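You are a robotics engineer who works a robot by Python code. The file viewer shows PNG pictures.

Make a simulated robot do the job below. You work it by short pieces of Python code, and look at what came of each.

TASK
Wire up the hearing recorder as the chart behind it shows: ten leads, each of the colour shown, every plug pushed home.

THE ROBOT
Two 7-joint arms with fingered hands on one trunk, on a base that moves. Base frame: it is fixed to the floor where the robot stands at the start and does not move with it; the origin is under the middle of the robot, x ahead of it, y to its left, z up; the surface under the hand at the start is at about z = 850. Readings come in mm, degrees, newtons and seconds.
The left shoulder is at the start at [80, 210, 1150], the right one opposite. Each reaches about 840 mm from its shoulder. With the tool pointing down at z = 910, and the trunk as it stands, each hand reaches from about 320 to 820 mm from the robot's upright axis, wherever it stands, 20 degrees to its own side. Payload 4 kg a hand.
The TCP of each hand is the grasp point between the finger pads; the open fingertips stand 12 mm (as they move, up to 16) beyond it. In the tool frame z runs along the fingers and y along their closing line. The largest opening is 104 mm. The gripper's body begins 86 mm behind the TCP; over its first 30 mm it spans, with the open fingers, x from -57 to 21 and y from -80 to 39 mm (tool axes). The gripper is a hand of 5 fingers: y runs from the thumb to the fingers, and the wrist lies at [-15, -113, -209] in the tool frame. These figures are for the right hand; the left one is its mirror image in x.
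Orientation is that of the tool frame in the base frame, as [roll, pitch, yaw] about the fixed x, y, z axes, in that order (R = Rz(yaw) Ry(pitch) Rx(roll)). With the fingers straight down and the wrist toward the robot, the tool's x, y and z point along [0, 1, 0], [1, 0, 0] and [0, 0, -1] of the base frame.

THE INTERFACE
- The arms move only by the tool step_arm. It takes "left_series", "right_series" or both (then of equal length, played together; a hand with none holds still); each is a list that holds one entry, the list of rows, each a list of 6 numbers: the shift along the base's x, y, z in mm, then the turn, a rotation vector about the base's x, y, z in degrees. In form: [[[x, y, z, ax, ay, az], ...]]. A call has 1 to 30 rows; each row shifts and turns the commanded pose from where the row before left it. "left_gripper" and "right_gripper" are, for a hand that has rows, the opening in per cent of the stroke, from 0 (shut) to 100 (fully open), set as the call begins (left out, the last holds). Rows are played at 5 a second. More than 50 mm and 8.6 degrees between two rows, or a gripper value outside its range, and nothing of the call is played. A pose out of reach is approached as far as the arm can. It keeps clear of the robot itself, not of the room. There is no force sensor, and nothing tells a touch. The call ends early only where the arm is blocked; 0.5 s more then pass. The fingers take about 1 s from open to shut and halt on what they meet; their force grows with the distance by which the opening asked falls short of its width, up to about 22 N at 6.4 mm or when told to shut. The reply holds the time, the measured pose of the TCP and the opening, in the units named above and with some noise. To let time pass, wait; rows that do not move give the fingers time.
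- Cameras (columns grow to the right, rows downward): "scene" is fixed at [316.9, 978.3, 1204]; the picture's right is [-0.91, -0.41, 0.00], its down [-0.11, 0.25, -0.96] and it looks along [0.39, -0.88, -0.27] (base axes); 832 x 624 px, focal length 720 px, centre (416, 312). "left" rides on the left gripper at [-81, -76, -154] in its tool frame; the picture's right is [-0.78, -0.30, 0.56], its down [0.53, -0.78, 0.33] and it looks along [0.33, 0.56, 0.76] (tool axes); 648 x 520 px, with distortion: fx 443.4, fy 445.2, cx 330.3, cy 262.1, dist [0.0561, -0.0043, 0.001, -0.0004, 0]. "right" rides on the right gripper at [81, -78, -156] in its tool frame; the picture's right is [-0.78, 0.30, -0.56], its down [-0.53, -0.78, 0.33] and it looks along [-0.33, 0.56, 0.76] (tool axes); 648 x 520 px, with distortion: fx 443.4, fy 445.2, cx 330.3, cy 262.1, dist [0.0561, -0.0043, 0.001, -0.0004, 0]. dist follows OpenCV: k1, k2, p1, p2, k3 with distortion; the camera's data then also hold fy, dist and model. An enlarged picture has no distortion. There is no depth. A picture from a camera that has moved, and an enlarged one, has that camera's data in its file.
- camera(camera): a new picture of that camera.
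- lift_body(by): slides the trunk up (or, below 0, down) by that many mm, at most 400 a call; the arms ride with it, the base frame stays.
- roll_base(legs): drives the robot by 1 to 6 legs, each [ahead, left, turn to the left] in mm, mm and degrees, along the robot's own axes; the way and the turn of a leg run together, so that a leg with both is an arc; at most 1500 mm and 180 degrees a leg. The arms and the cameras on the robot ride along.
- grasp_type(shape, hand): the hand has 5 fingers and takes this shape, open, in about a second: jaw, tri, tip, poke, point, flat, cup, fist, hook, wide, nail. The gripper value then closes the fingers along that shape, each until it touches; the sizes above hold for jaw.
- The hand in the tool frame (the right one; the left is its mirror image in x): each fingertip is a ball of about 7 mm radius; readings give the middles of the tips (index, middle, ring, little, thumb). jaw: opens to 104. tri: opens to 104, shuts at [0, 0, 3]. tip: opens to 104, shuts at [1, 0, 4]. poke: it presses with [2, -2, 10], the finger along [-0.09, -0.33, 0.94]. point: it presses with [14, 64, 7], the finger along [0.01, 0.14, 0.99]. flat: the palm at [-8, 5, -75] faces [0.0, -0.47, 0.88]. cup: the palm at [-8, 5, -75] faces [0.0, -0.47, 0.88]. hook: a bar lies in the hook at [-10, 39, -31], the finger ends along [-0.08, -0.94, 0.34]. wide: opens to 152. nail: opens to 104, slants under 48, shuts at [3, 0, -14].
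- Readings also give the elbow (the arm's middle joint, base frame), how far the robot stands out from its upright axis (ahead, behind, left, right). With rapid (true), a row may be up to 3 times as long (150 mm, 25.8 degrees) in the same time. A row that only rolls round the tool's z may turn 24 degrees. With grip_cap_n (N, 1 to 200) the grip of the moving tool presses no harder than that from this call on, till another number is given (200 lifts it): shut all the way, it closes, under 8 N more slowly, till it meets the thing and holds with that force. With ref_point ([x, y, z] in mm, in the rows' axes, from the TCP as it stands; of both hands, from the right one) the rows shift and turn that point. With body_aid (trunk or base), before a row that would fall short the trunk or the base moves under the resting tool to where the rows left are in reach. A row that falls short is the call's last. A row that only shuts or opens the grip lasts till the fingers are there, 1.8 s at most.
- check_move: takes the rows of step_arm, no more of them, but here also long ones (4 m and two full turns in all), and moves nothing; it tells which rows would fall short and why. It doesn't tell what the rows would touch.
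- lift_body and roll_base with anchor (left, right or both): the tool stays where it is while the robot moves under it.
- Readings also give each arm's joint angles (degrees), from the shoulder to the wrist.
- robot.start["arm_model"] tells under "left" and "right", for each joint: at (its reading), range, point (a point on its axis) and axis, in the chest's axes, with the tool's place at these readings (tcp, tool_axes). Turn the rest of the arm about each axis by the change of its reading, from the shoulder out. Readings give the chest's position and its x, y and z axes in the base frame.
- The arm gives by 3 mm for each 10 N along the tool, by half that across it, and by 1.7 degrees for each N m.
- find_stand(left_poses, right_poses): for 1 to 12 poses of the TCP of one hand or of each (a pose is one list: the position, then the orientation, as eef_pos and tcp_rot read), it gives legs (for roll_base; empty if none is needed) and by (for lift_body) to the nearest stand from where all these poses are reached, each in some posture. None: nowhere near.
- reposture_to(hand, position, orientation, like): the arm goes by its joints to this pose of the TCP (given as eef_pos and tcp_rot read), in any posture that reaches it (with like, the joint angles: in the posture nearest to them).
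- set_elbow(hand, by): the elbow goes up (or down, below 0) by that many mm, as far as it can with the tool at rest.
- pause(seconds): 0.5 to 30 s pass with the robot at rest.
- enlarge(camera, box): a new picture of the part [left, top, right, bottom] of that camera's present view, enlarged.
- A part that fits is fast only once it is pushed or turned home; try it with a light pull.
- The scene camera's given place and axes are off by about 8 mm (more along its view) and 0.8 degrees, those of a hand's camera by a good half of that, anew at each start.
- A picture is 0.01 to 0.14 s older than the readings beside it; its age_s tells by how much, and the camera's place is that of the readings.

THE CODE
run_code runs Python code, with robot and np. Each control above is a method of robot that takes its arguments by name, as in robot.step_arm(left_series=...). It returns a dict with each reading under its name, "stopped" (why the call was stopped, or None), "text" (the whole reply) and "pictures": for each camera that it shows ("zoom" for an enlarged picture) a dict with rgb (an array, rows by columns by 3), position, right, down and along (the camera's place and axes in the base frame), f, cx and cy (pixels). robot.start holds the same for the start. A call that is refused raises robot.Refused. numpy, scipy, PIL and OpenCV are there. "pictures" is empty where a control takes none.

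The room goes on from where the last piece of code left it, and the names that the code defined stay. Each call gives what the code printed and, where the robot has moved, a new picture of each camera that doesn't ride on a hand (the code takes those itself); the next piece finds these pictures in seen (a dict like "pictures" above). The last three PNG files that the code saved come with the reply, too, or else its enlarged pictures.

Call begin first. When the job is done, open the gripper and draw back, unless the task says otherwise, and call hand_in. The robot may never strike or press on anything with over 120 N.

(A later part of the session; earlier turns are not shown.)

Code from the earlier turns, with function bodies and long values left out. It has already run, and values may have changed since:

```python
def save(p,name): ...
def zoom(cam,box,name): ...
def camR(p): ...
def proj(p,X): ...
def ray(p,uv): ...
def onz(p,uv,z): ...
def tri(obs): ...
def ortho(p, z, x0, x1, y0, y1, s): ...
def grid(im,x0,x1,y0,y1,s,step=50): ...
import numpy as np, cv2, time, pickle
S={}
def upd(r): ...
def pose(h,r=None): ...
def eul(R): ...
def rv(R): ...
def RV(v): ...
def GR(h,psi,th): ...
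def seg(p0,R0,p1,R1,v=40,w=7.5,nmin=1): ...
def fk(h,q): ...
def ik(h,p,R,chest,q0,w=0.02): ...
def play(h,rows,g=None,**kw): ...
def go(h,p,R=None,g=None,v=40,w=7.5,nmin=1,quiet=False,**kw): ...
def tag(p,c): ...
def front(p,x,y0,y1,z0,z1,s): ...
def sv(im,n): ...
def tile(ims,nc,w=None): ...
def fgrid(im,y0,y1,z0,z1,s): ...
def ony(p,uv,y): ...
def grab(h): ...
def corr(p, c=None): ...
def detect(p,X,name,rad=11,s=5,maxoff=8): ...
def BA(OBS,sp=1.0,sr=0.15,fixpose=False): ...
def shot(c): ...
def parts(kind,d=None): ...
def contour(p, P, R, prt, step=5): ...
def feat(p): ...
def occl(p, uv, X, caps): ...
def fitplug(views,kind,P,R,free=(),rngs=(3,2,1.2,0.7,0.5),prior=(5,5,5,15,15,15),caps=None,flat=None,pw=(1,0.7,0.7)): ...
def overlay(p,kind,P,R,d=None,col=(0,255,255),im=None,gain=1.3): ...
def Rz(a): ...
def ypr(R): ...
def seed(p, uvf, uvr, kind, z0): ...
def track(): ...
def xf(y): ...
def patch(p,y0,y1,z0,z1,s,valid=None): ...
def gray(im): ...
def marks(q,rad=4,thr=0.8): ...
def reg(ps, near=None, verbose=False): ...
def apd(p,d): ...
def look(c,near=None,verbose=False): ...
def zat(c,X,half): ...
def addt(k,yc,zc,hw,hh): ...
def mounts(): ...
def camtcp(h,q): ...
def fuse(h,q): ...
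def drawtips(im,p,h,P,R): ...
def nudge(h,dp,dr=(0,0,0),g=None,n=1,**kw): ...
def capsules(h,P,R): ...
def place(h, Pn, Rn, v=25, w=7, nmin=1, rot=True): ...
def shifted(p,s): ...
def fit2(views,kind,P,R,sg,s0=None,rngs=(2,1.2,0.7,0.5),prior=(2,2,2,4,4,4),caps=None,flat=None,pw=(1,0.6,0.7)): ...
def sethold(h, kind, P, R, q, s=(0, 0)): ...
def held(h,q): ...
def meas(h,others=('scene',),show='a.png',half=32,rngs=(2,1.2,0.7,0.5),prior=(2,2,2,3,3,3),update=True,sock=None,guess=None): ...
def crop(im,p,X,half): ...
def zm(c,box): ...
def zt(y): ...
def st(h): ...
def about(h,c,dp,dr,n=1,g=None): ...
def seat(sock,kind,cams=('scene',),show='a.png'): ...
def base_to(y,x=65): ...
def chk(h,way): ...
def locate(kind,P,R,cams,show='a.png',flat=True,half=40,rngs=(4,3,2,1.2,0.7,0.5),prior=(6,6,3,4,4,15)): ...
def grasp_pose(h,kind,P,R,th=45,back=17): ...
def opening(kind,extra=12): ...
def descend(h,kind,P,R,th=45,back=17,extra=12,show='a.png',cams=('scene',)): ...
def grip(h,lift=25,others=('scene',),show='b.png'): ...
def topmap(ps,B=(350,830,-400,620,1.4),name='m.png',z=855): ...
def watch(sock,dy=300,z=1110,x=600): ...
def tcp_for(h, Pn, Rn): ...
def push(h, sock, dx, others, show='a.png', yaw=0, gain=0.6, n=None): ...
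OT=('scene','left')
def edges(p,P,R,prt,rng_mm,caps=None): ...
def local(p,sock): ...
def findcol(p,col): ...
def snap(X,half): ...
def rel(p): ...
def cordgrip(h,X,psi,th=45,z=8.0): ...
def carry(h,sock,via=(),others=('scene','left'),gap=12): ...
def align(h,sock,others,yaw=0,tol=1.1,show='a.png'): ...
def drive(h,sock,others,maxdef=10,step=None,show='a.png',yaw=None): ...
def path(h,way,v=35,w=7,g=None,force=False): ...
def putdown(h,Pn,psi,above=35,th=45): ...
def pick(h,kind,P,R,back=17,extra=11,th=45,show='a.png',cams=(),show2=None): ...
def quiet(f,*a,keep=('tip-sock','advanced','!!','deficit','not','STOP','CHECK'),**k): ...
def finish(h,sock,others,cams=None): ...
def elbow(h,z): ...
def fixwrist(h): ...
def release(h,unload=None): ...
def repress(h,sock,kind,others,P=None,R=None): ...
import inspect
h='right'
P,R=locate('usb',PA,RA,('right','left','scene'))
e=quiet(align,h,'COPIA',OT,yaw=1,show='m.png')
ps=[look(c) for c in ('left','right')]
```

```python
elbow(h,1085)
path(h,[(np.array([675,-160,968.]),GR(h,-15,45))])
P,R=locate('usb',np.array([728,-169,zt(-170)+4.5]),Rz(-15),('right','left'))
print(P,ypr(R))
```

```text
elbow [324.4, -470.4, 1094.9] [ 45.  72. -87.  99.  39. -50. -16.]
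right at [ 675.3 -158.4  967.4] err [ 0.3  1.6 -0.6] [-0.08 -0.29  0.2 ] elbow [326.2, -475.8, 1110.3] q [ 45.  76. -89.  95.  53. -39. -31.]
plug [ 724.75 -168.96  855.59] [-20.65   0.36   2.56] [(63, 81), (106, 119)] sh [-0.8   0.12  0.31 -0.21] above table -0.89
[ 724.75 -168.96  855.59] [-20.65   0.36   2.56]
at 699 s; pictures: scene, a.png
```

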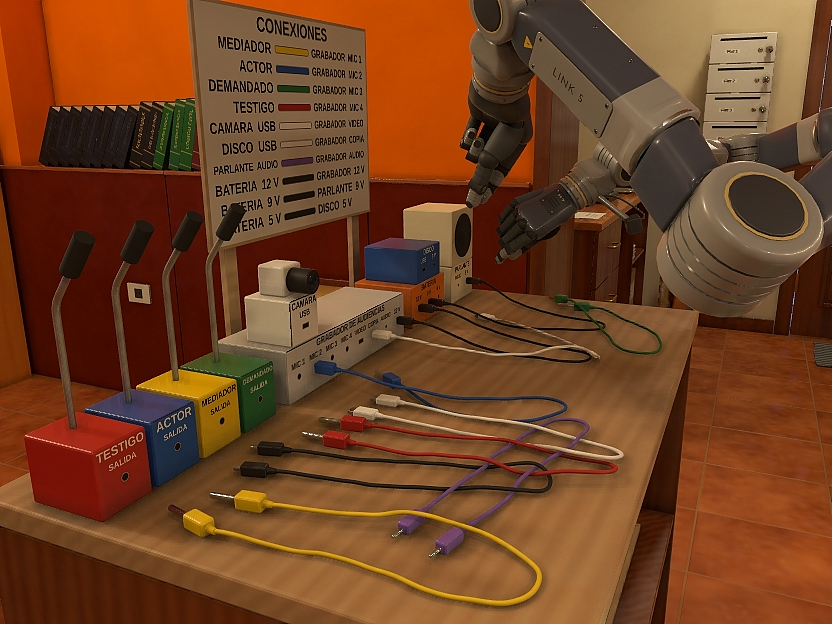

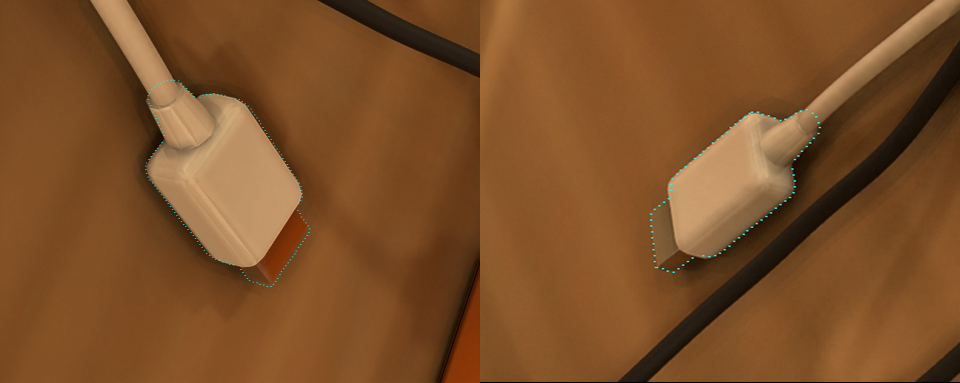

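```python
quiet(pick,h,'usb',P,R,show=None,extra=9)
nudge(h,[0,0,16],n=2); nudge(h,[0,0,70],n=3)
carry(h,'DUSB')
e=quiet(align,h,'DUSB',OT,yaw=1.5,show='m.png'); print(e)
```

```text
ypr [-19.97  -1.39  -7.31] [(35, 36)] w 6.4
right at [ 767.7 -108.4  948. ] err [ 0.13 -1.06 -1.52] [0.7  0.12 0.3 ] elbow [376.8, -404.2, 1082.3] q [ 28.  71. -78.  59. 100. -36. -90.]
ypr [ 4.9  -0.05  0.55] [(36, 36), (38, 60), (29, 36)] w 6.5 tip-sock [-11.64   0.77  -1.51] front-sock [-21.2   -0.05  -1.52]
ypr [-0.53 -1.02  1.17] [(37, 39), (47, 60), (27, 29)] w 6.0 tip-sock [-1.62 -0.84  1.16] front-sock [-11.22  -0.75   0.99]
ypr [1.13 0.44 1.07] [(32, 37), (52, 68), (36, 54)] w 6.0 tip-sock [-3.04 -0.69  0.3 ] front-sock [-12.63  -0.88   0.38]
[-3.04 -0.69  0.3 ]
at 712 s; pictures: scene, m.png
```

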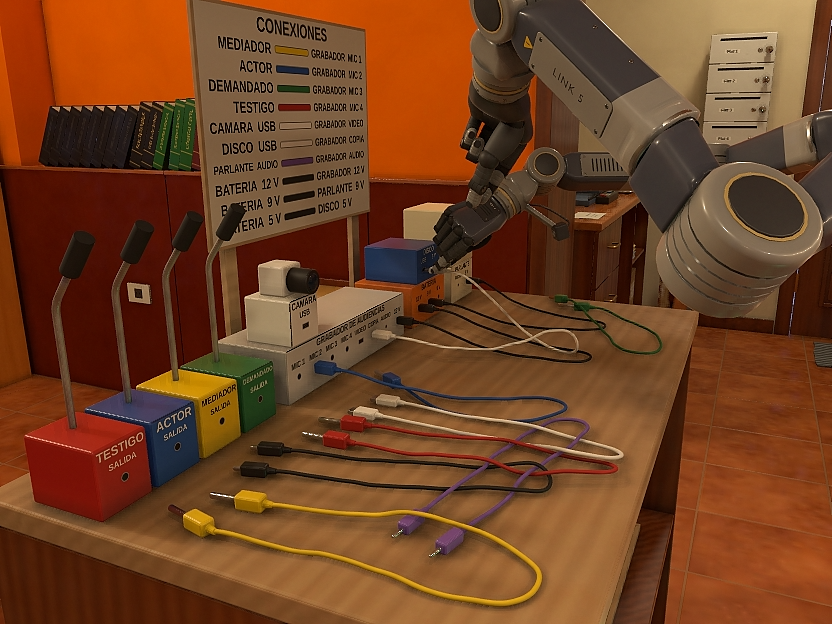

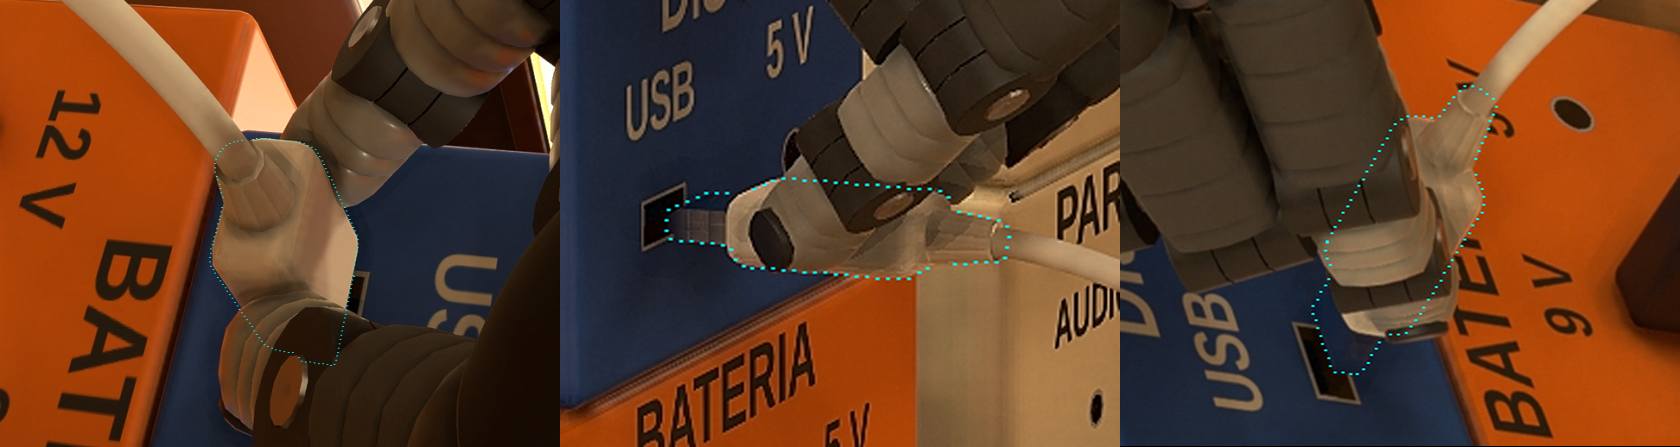

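```python
finish(h,'DUSB',OT,cams=OT+('right',))
```

```text
ypr [ 0.13 -1.66  1.18] [(33, 40), (40, 46), (24, 28)] w 6.0 tip-sock [ 0.38 -0.11  0.59] front-sock [-9.22 -0.13  0.32] advanced 3.4 of 5.5, deficit 2.1
ypr [ 1.19 -1.    0.46] [(36, 39), (28, 44), (26, 40)] w 6.8 tip-sock [3.08 0.66 0.51] front-sock [-6.52  0.46  0.35] advanced 2.7 of 5.5, deficit 4.9
ypr [-4.08 -0.19  2.13] [(38, 47), (23, 33), (25, 36)] w 5.5 tip-sock [ 4.59 -0.27  0.17] front-sock [-4.99  0.41  0.14] advanced 1.5 of 5.5, deficit 8.9
ypr [-1.   -0.43  1.67] [(40, 42), (27, 40), (31, 36)] w 5.5 tip-sock [ 9.05 -0.44  0.19] front-sock [-0.54 -0.27  0.12] advanced 4.4 of 3.0, deficit 7.4
ypr [-0.63 -0.06  1.23] [(41, 43), (26, 37), (29, 31)] w 5.5 tip-sock [ 9.09 -0.36  0.2 ] front-sock [-0.51 -0.26  0.19] advanced 0.0 of 2.0, deficit 9.4
DUSB front-sock [-0.55  0.33  0.37] [-0.07 -0.23  0.47] [(95, 101), (75, 99), (61, 70)] [(8, [-0.69, 0.28]), (7, [-0.13, -0.08]), (2, [-0.03, -0.0])]
at 721 s; pictures: scene, b.png, a.png
```

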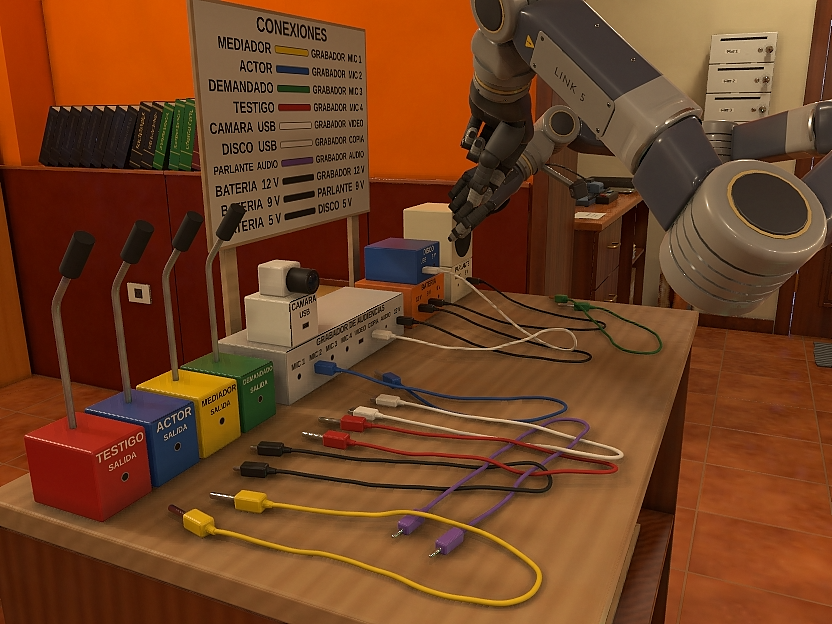

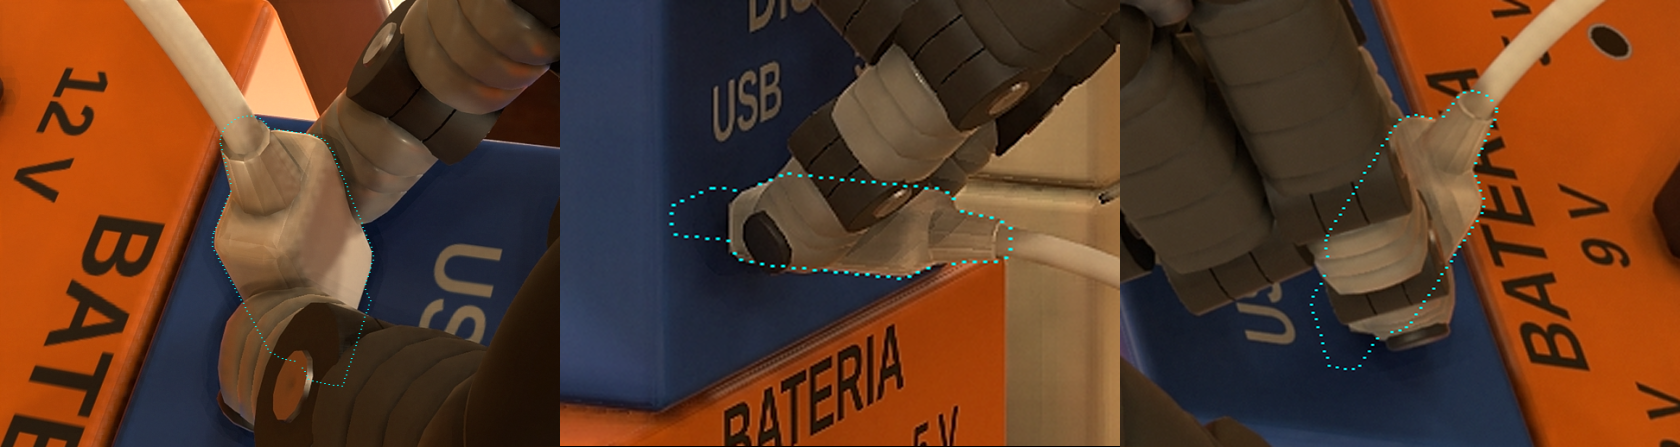

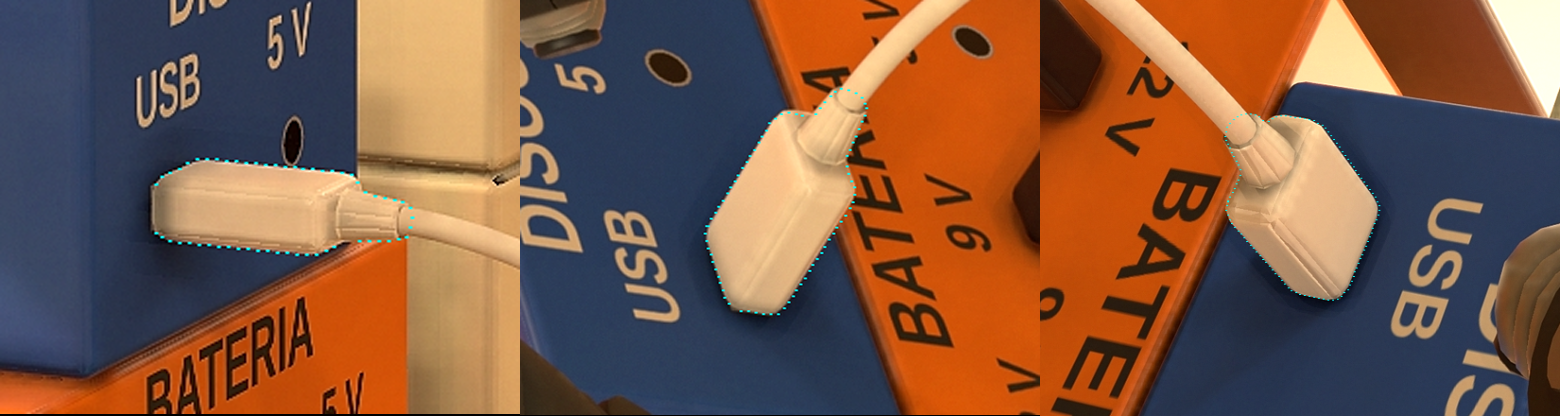

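```python
path(h,[(np.array([640,-100,1050.]),GR(h,0,45))])
base_to(330,60)
watch('DEM')
path(h,[(np.array([700,400,975.]),GR(h,10,45))])
ps=[look(c) for c in ('left','right')]
topmap(ps,B=(380,830,100,620,1.8))
```

```text
right at [ 639.3 -102.5 1050.6] err [-0.7 -2.5  0.6] [0.21 0.1  0.11] elbow [344.8, -470.5, 1177.0] q [ 43.  89. -84.  98.  80. -41. -47.]
base [63.4, 326.3, -0.3] None
left at [ 599.4  656.2 1109.4] err [-0.6  0.1 -0.6] [-0.  -0.1 -0.3] elbow [295.7, 784.8, 1113.1] q [  57.   79.  -43.   72.   97. -101.  -82.]
right at [699.3 400.7 974.2] err [-0.7  0.7 -0.8] [-0.1  -0.22 -0.24] elbow [418.6, 7.9, 1136.4] q [ 17.  80. -87.  72.  84. -34. -64.]
at 727 s; pictures: scene, m.png
```

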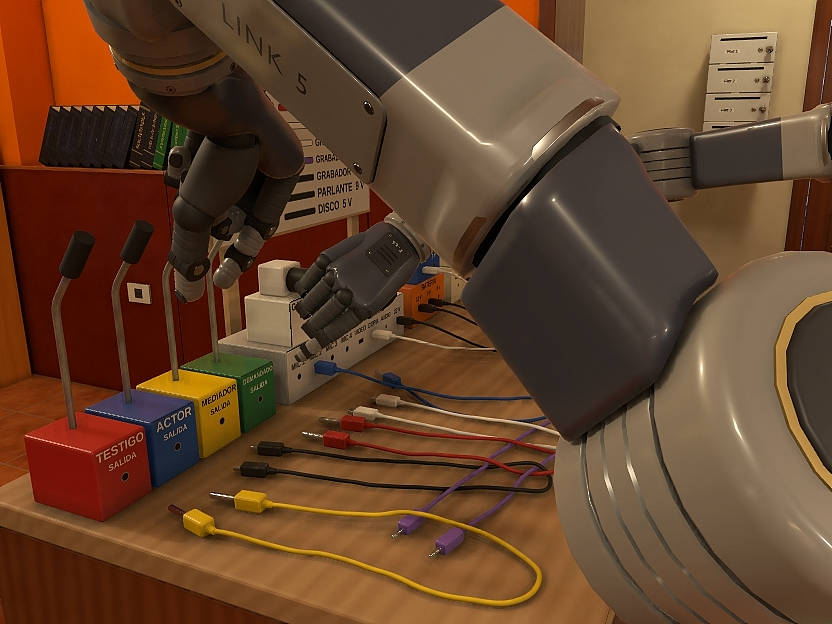

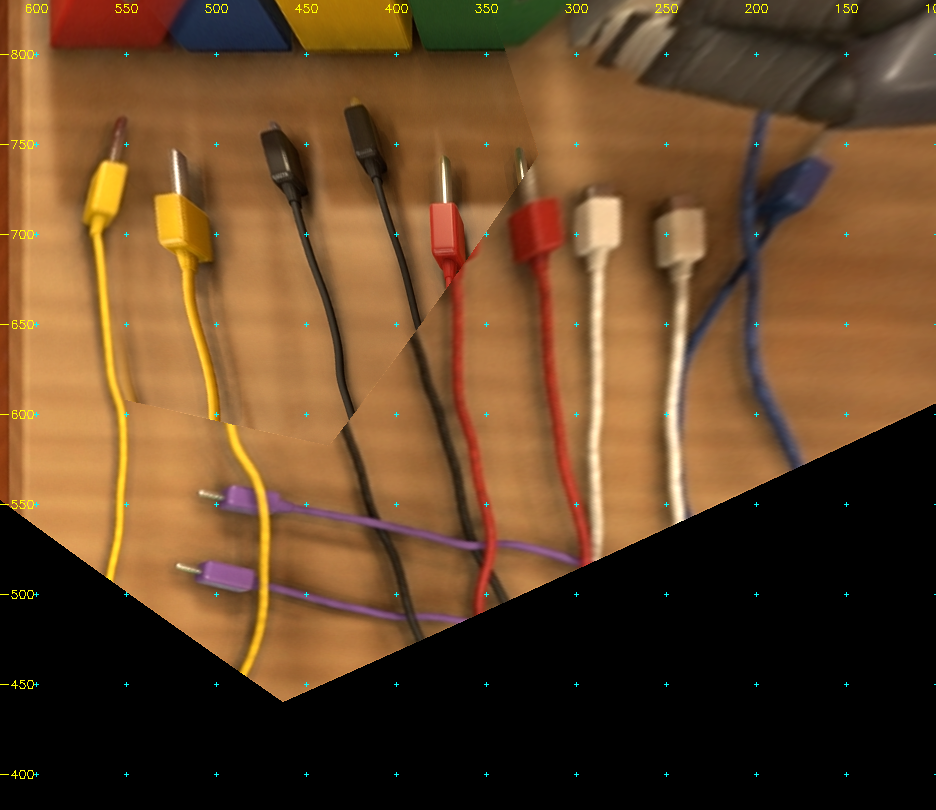

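```python
P,R=locate('dc',np.array([768,420,zt(420)+6.3]),Rz(15),('right','left','scene'))
print(P,ypr(R))
```

```text
plug [764.32 419.69 855.94] [15.32  0.36  4.6 ] [(44, 55), (57, 79), (110, 123)] sh [-0.24 -0.47  0.42 -0.16 -0.1   0.1 ] above table -0.96
[764.32 419.69 855.94] [15.32  0.36  4.6 ]
at 727 s; pictures: a.png
```

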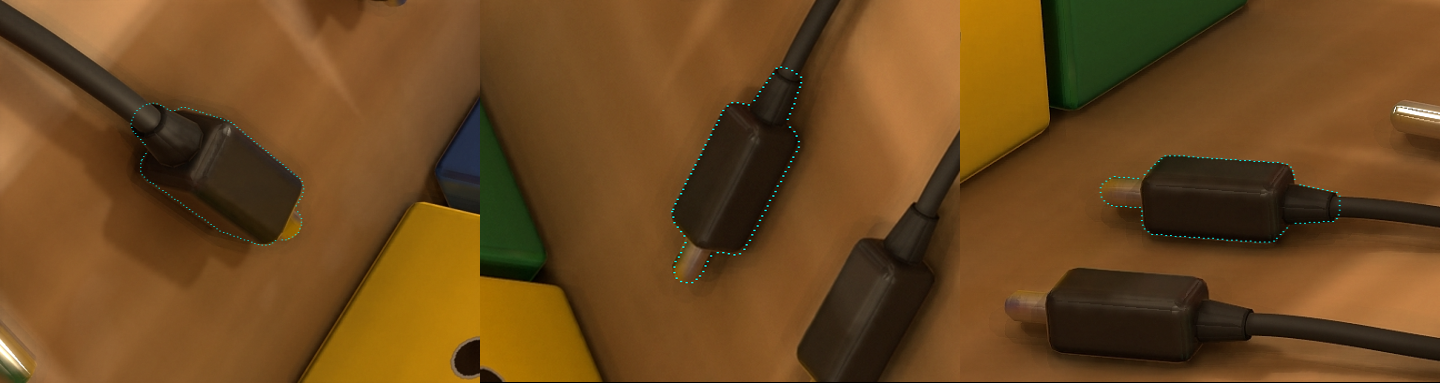

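```python
R=Rz(15.3)
quiet(pick,h,'dc',P,R,show=None,extra=11)
nudge(h,[0,0,16],n=2); nudge(h,[-10,0,50],n=3)
path(h,[(np.array([720,410,1000.]),GR(h,10,55)),(np.array([710,410,1120.]),GR(h,5,70))],v=20)
print(S['right_gripper_width'])
sv(tile([snap(np.array([600,420,900.]),220),look('left')['rgb']],2,800),'a.png')
```

```text
ypr [15.95 -0.79 -2.3 ] [(38, 40)] w 6.5
right at [ 711.3  411.9 1120.4] err [1.3 1.9 0.4] [ 0.09 -0.19  0.49] elbow [417.5, 3.2, 1155.3] q [ 18.  84. -80.  84.  44. -32. -37.]
6.5
at 738 s; pictures: scene, a.png
```

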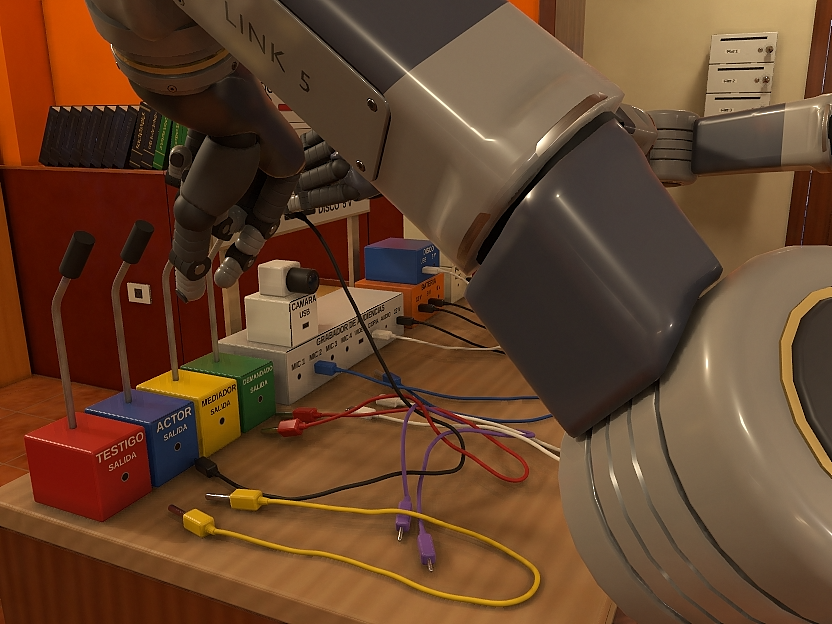

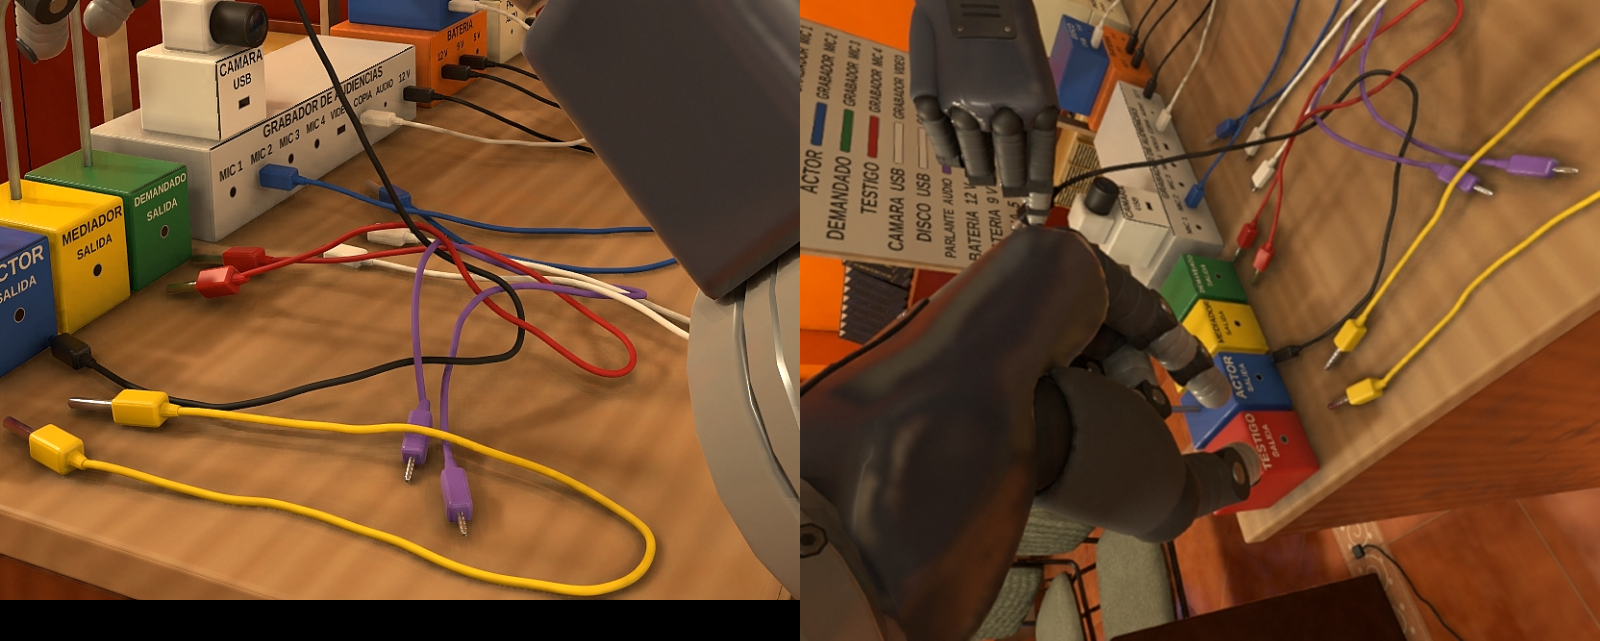

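```python
def two(X=(600,420,950.),half=260):
    return tile([snap(np.array(X),half),look('left')['rgb']],2,800)
path(h,[(np.array([700,410,1220.]),GR(h,0,85))],v=15)
i1=two()
path(h,[(np.array([700,410,1300.]),GR(h,0,95))],v=15)
i2=two()
sv(np.vstack([np.array(i1),np.array(i2)]),'a.png')
```

```text
right at [ 698.2  409.4 1219.6] err [-1.8 -0.6 -0.4] [ 0.   0.1 -0.3] elbow [423.6, 17.1, 1162.6] q [ 16.  86. -72.  91.  24. -42. -30.]
right at [ 700.5  409.8 1300.4] err [ 0.5 -0.2  0.4] [ 0.1 -0.1  0. ] elbow [427.6, 19.2, 1190.5] q [ 15.  92. -69.  88.  22. -39. -31.]
at 743 s; pictures: scene, a.png
```

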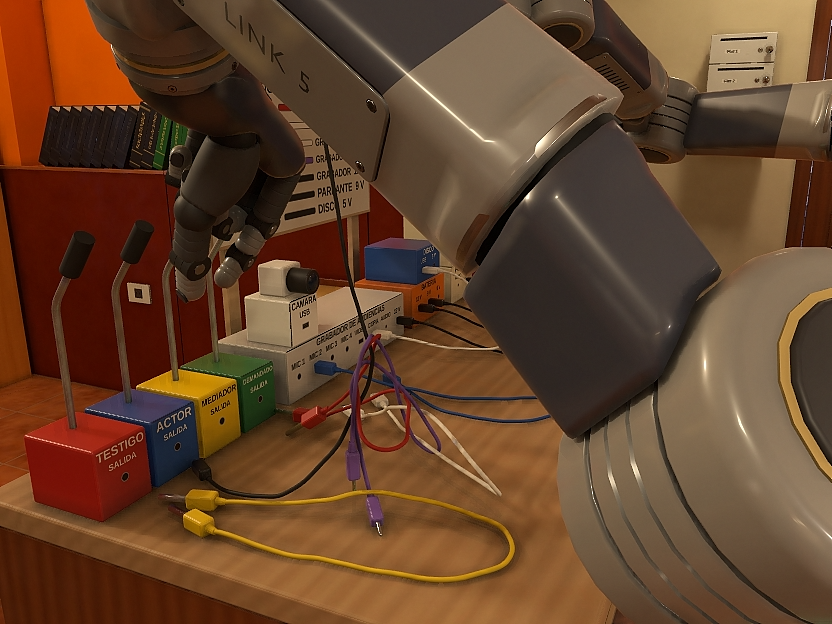

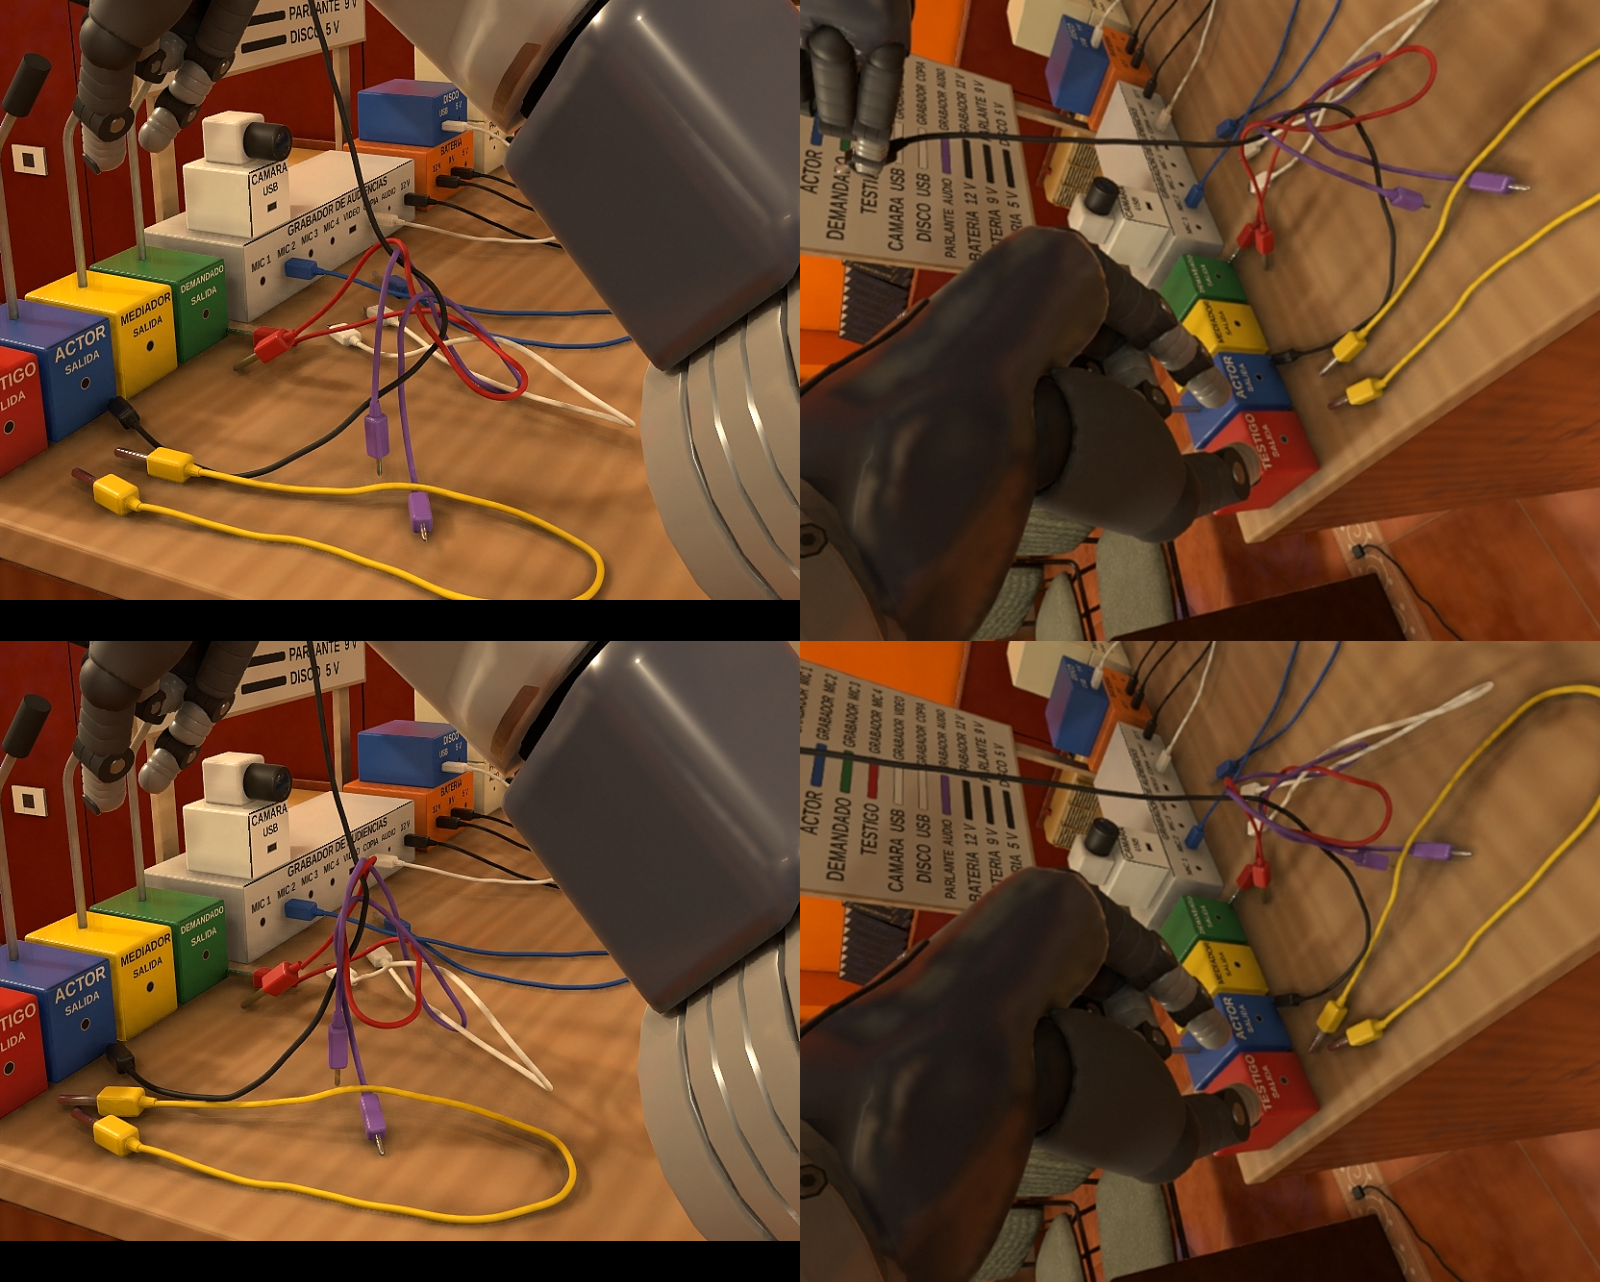

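```python
pl=look('left'); psn=look('scene')
X=tri([psn,pl],[(372,340),( (1232-800)*648/800,(785-640)*648/800)]) if False else None
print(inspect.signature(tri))
def tri2(pa,ua,pb,ub):
    o1,d1=ray(pa,ua); o2,d2=ray(pb,ub)
    A=np.c_[d1,-d2]; t=np.linalg.lstsq(A,o2-o1,rcond=None)[0]
    a=o1+d1*t[0]; b=o2+d2*t[1]; return (a+b)/2,np.linalg.norm(a-b)
X,e=tri2(psn,(374,338),pl,((1232-800)*648/800,(785-641)*648/800)); print(X,e)
a=zat('scene',X-[0,0,40],110)['rgb']; b=zat('left',X-[0,0,40],110)['rgb']; c=zat('scene',X-[0,0,10],35)['rgb']; d=zat('left',X-[0,0,10],35)['rgb']
sv(tile([np.clip(i*1.3,0,255).astype('uint8') for i in (a,b,c,d)],2,800),'a.png')
```

```text
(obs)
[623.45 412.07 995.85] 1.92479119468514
at 745 s; pictures: a.png
```

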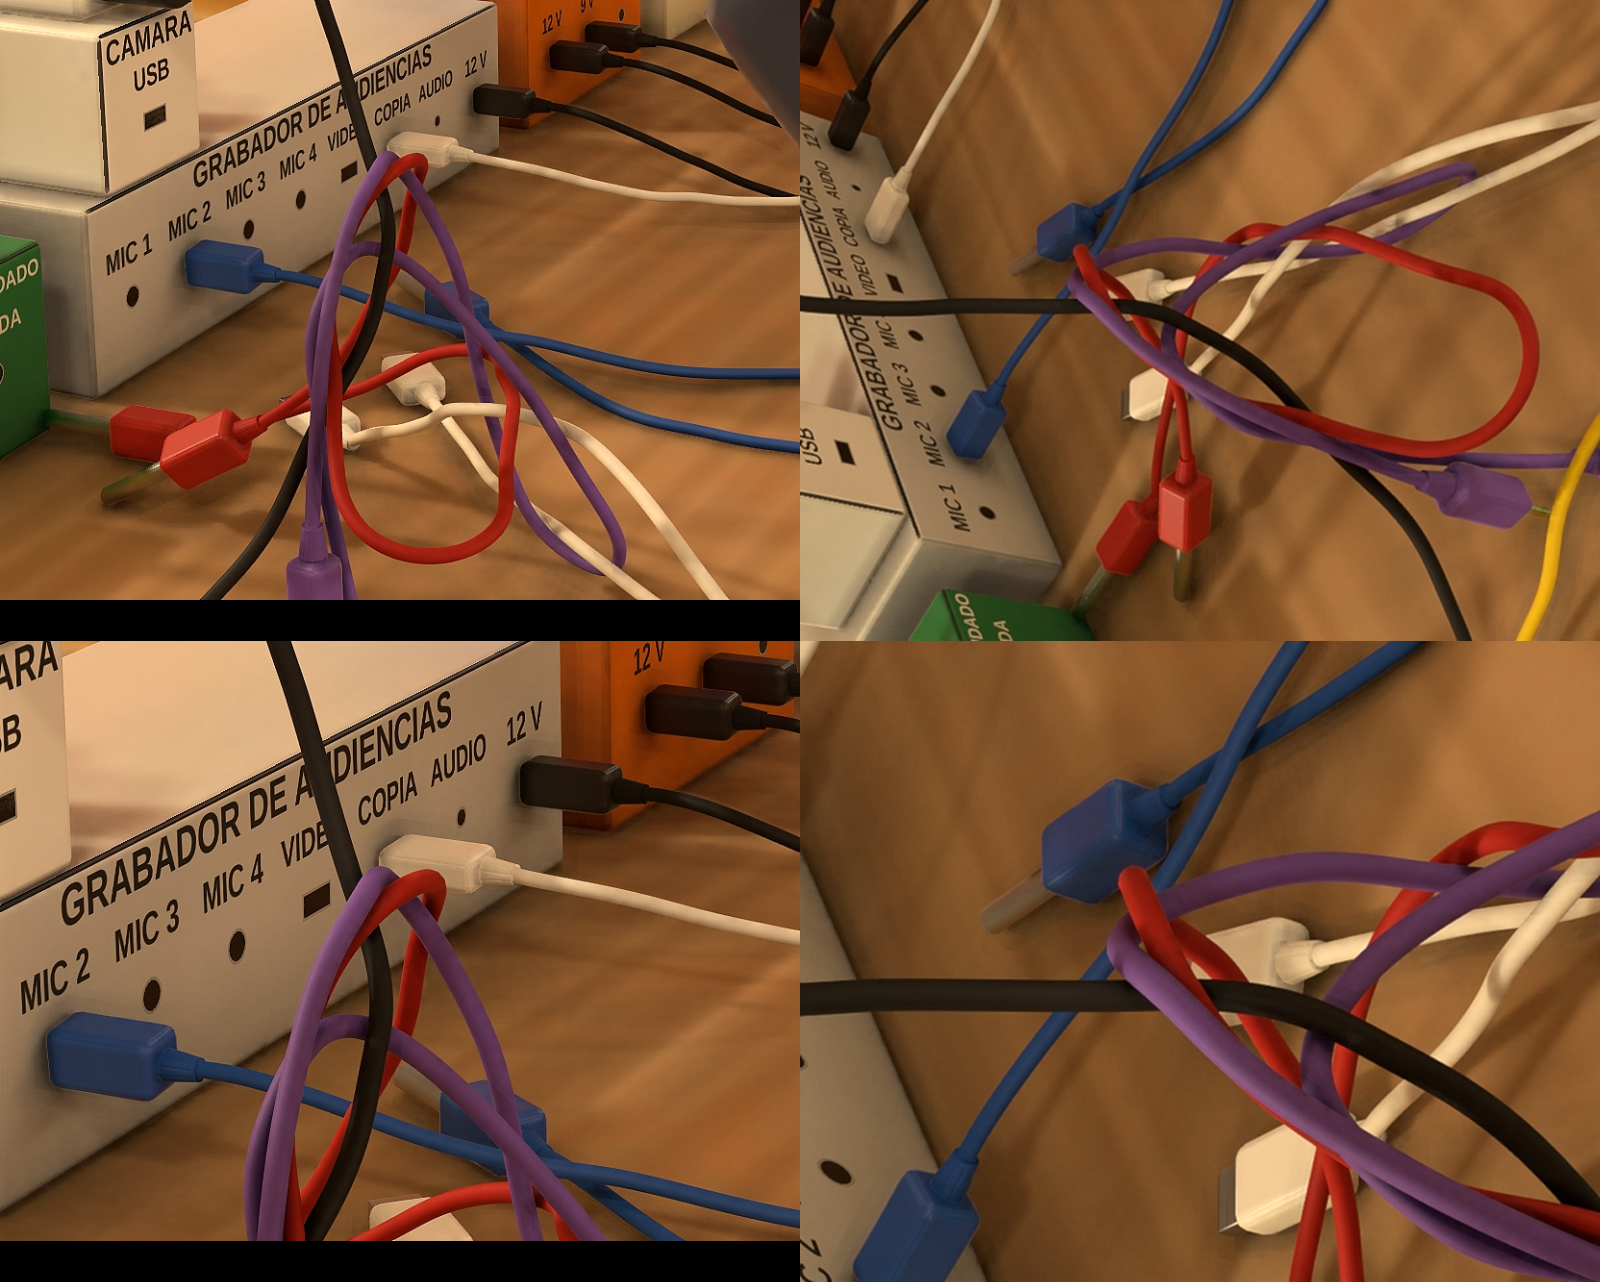

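```python
path(h,[(np.array([610,410,1320.]),GR(h,0,100))],v=20)
i1=two()
path(h,[(np.array([540,405,1330.]),GR(h,0,100))],v=20)
robot.pause(seconds=1)
i2=two()
sv(np.vstack([np.array(i1),np.array(i2)]),'a.png')
```

```text
right at [ 611.   410.3 1319.1] err [ 1.   0.3 -0.9] [-0.22  0.2  -0.02] elbow [430.3, 16.3, 1189.2] q [ 16.  92. -66. 105.  15. -54. -28.]
right at [ 539.3  404.  1330. ] err [-0.7 -1.   0. ] [-0.02 -0.2  -0.  ] elbow [428.3, 25.3, 1209.7] q [ 14.  97. -63. 116.  19. -68. -25.]
at 749 s; pictures: scene, a.png
```

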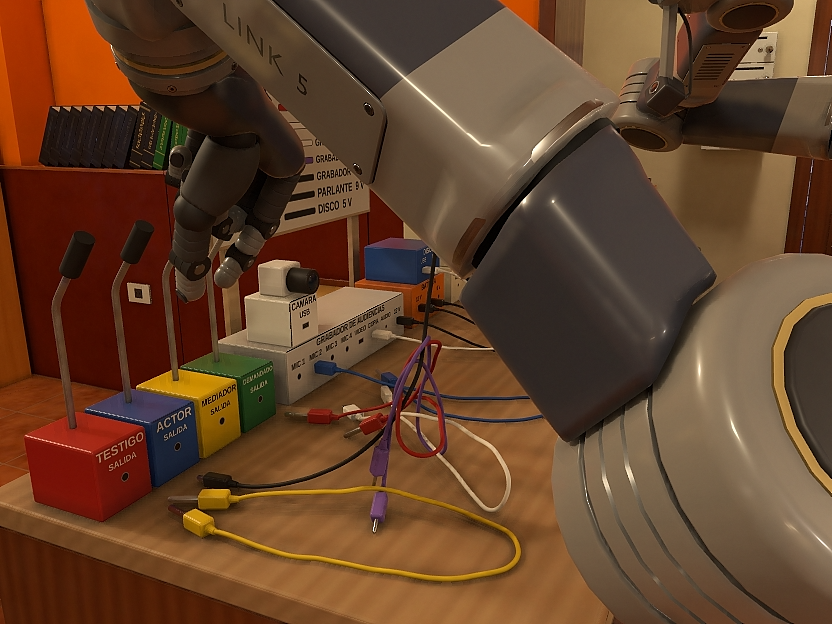

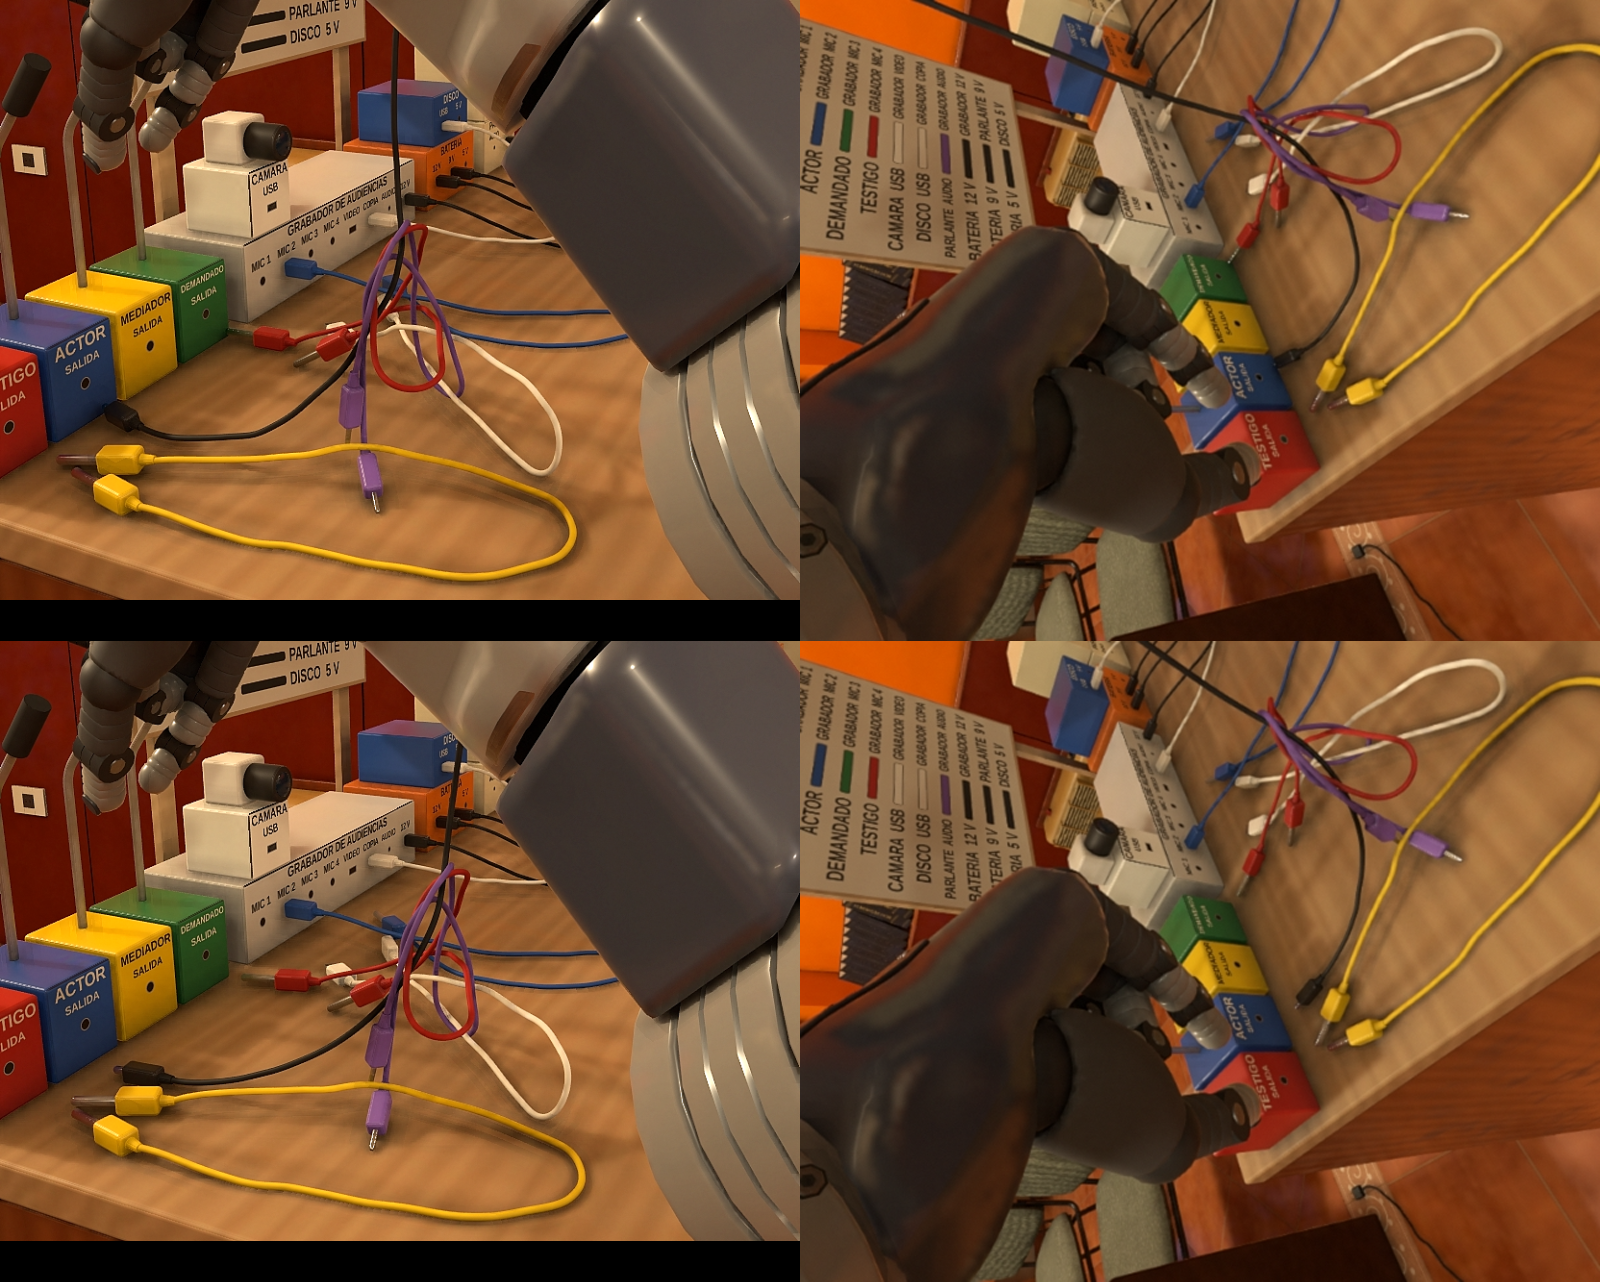

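```python
pl=look('left'); psn=look('scene')
X,e=tri2(psn,(431,340),pl,((1270-800)*648/800,(712-641)*648/800)); print(X,e)
def four(X,h1=110,h2=40,d1=50,d2=20):
    ims=[zat('scene',X-[0,0,d1],h1),zat('left',X-[0,0,d1],h1),zat('scene',X-[0,0,d2],h2),zat('left',X-[0,0,d2],h2)]
    return tile([np.clip(i['rgb']*1.3,0,255).astype('uint8') for i in ims],2,800)
sv(four(X),'a.png'); sv(look('right')['rgb'],'b.png')
```

```text
[ 563.5   416.22 1002.92] 0.2555758271345886
at 749 s; pictures: a.png, b.png
```

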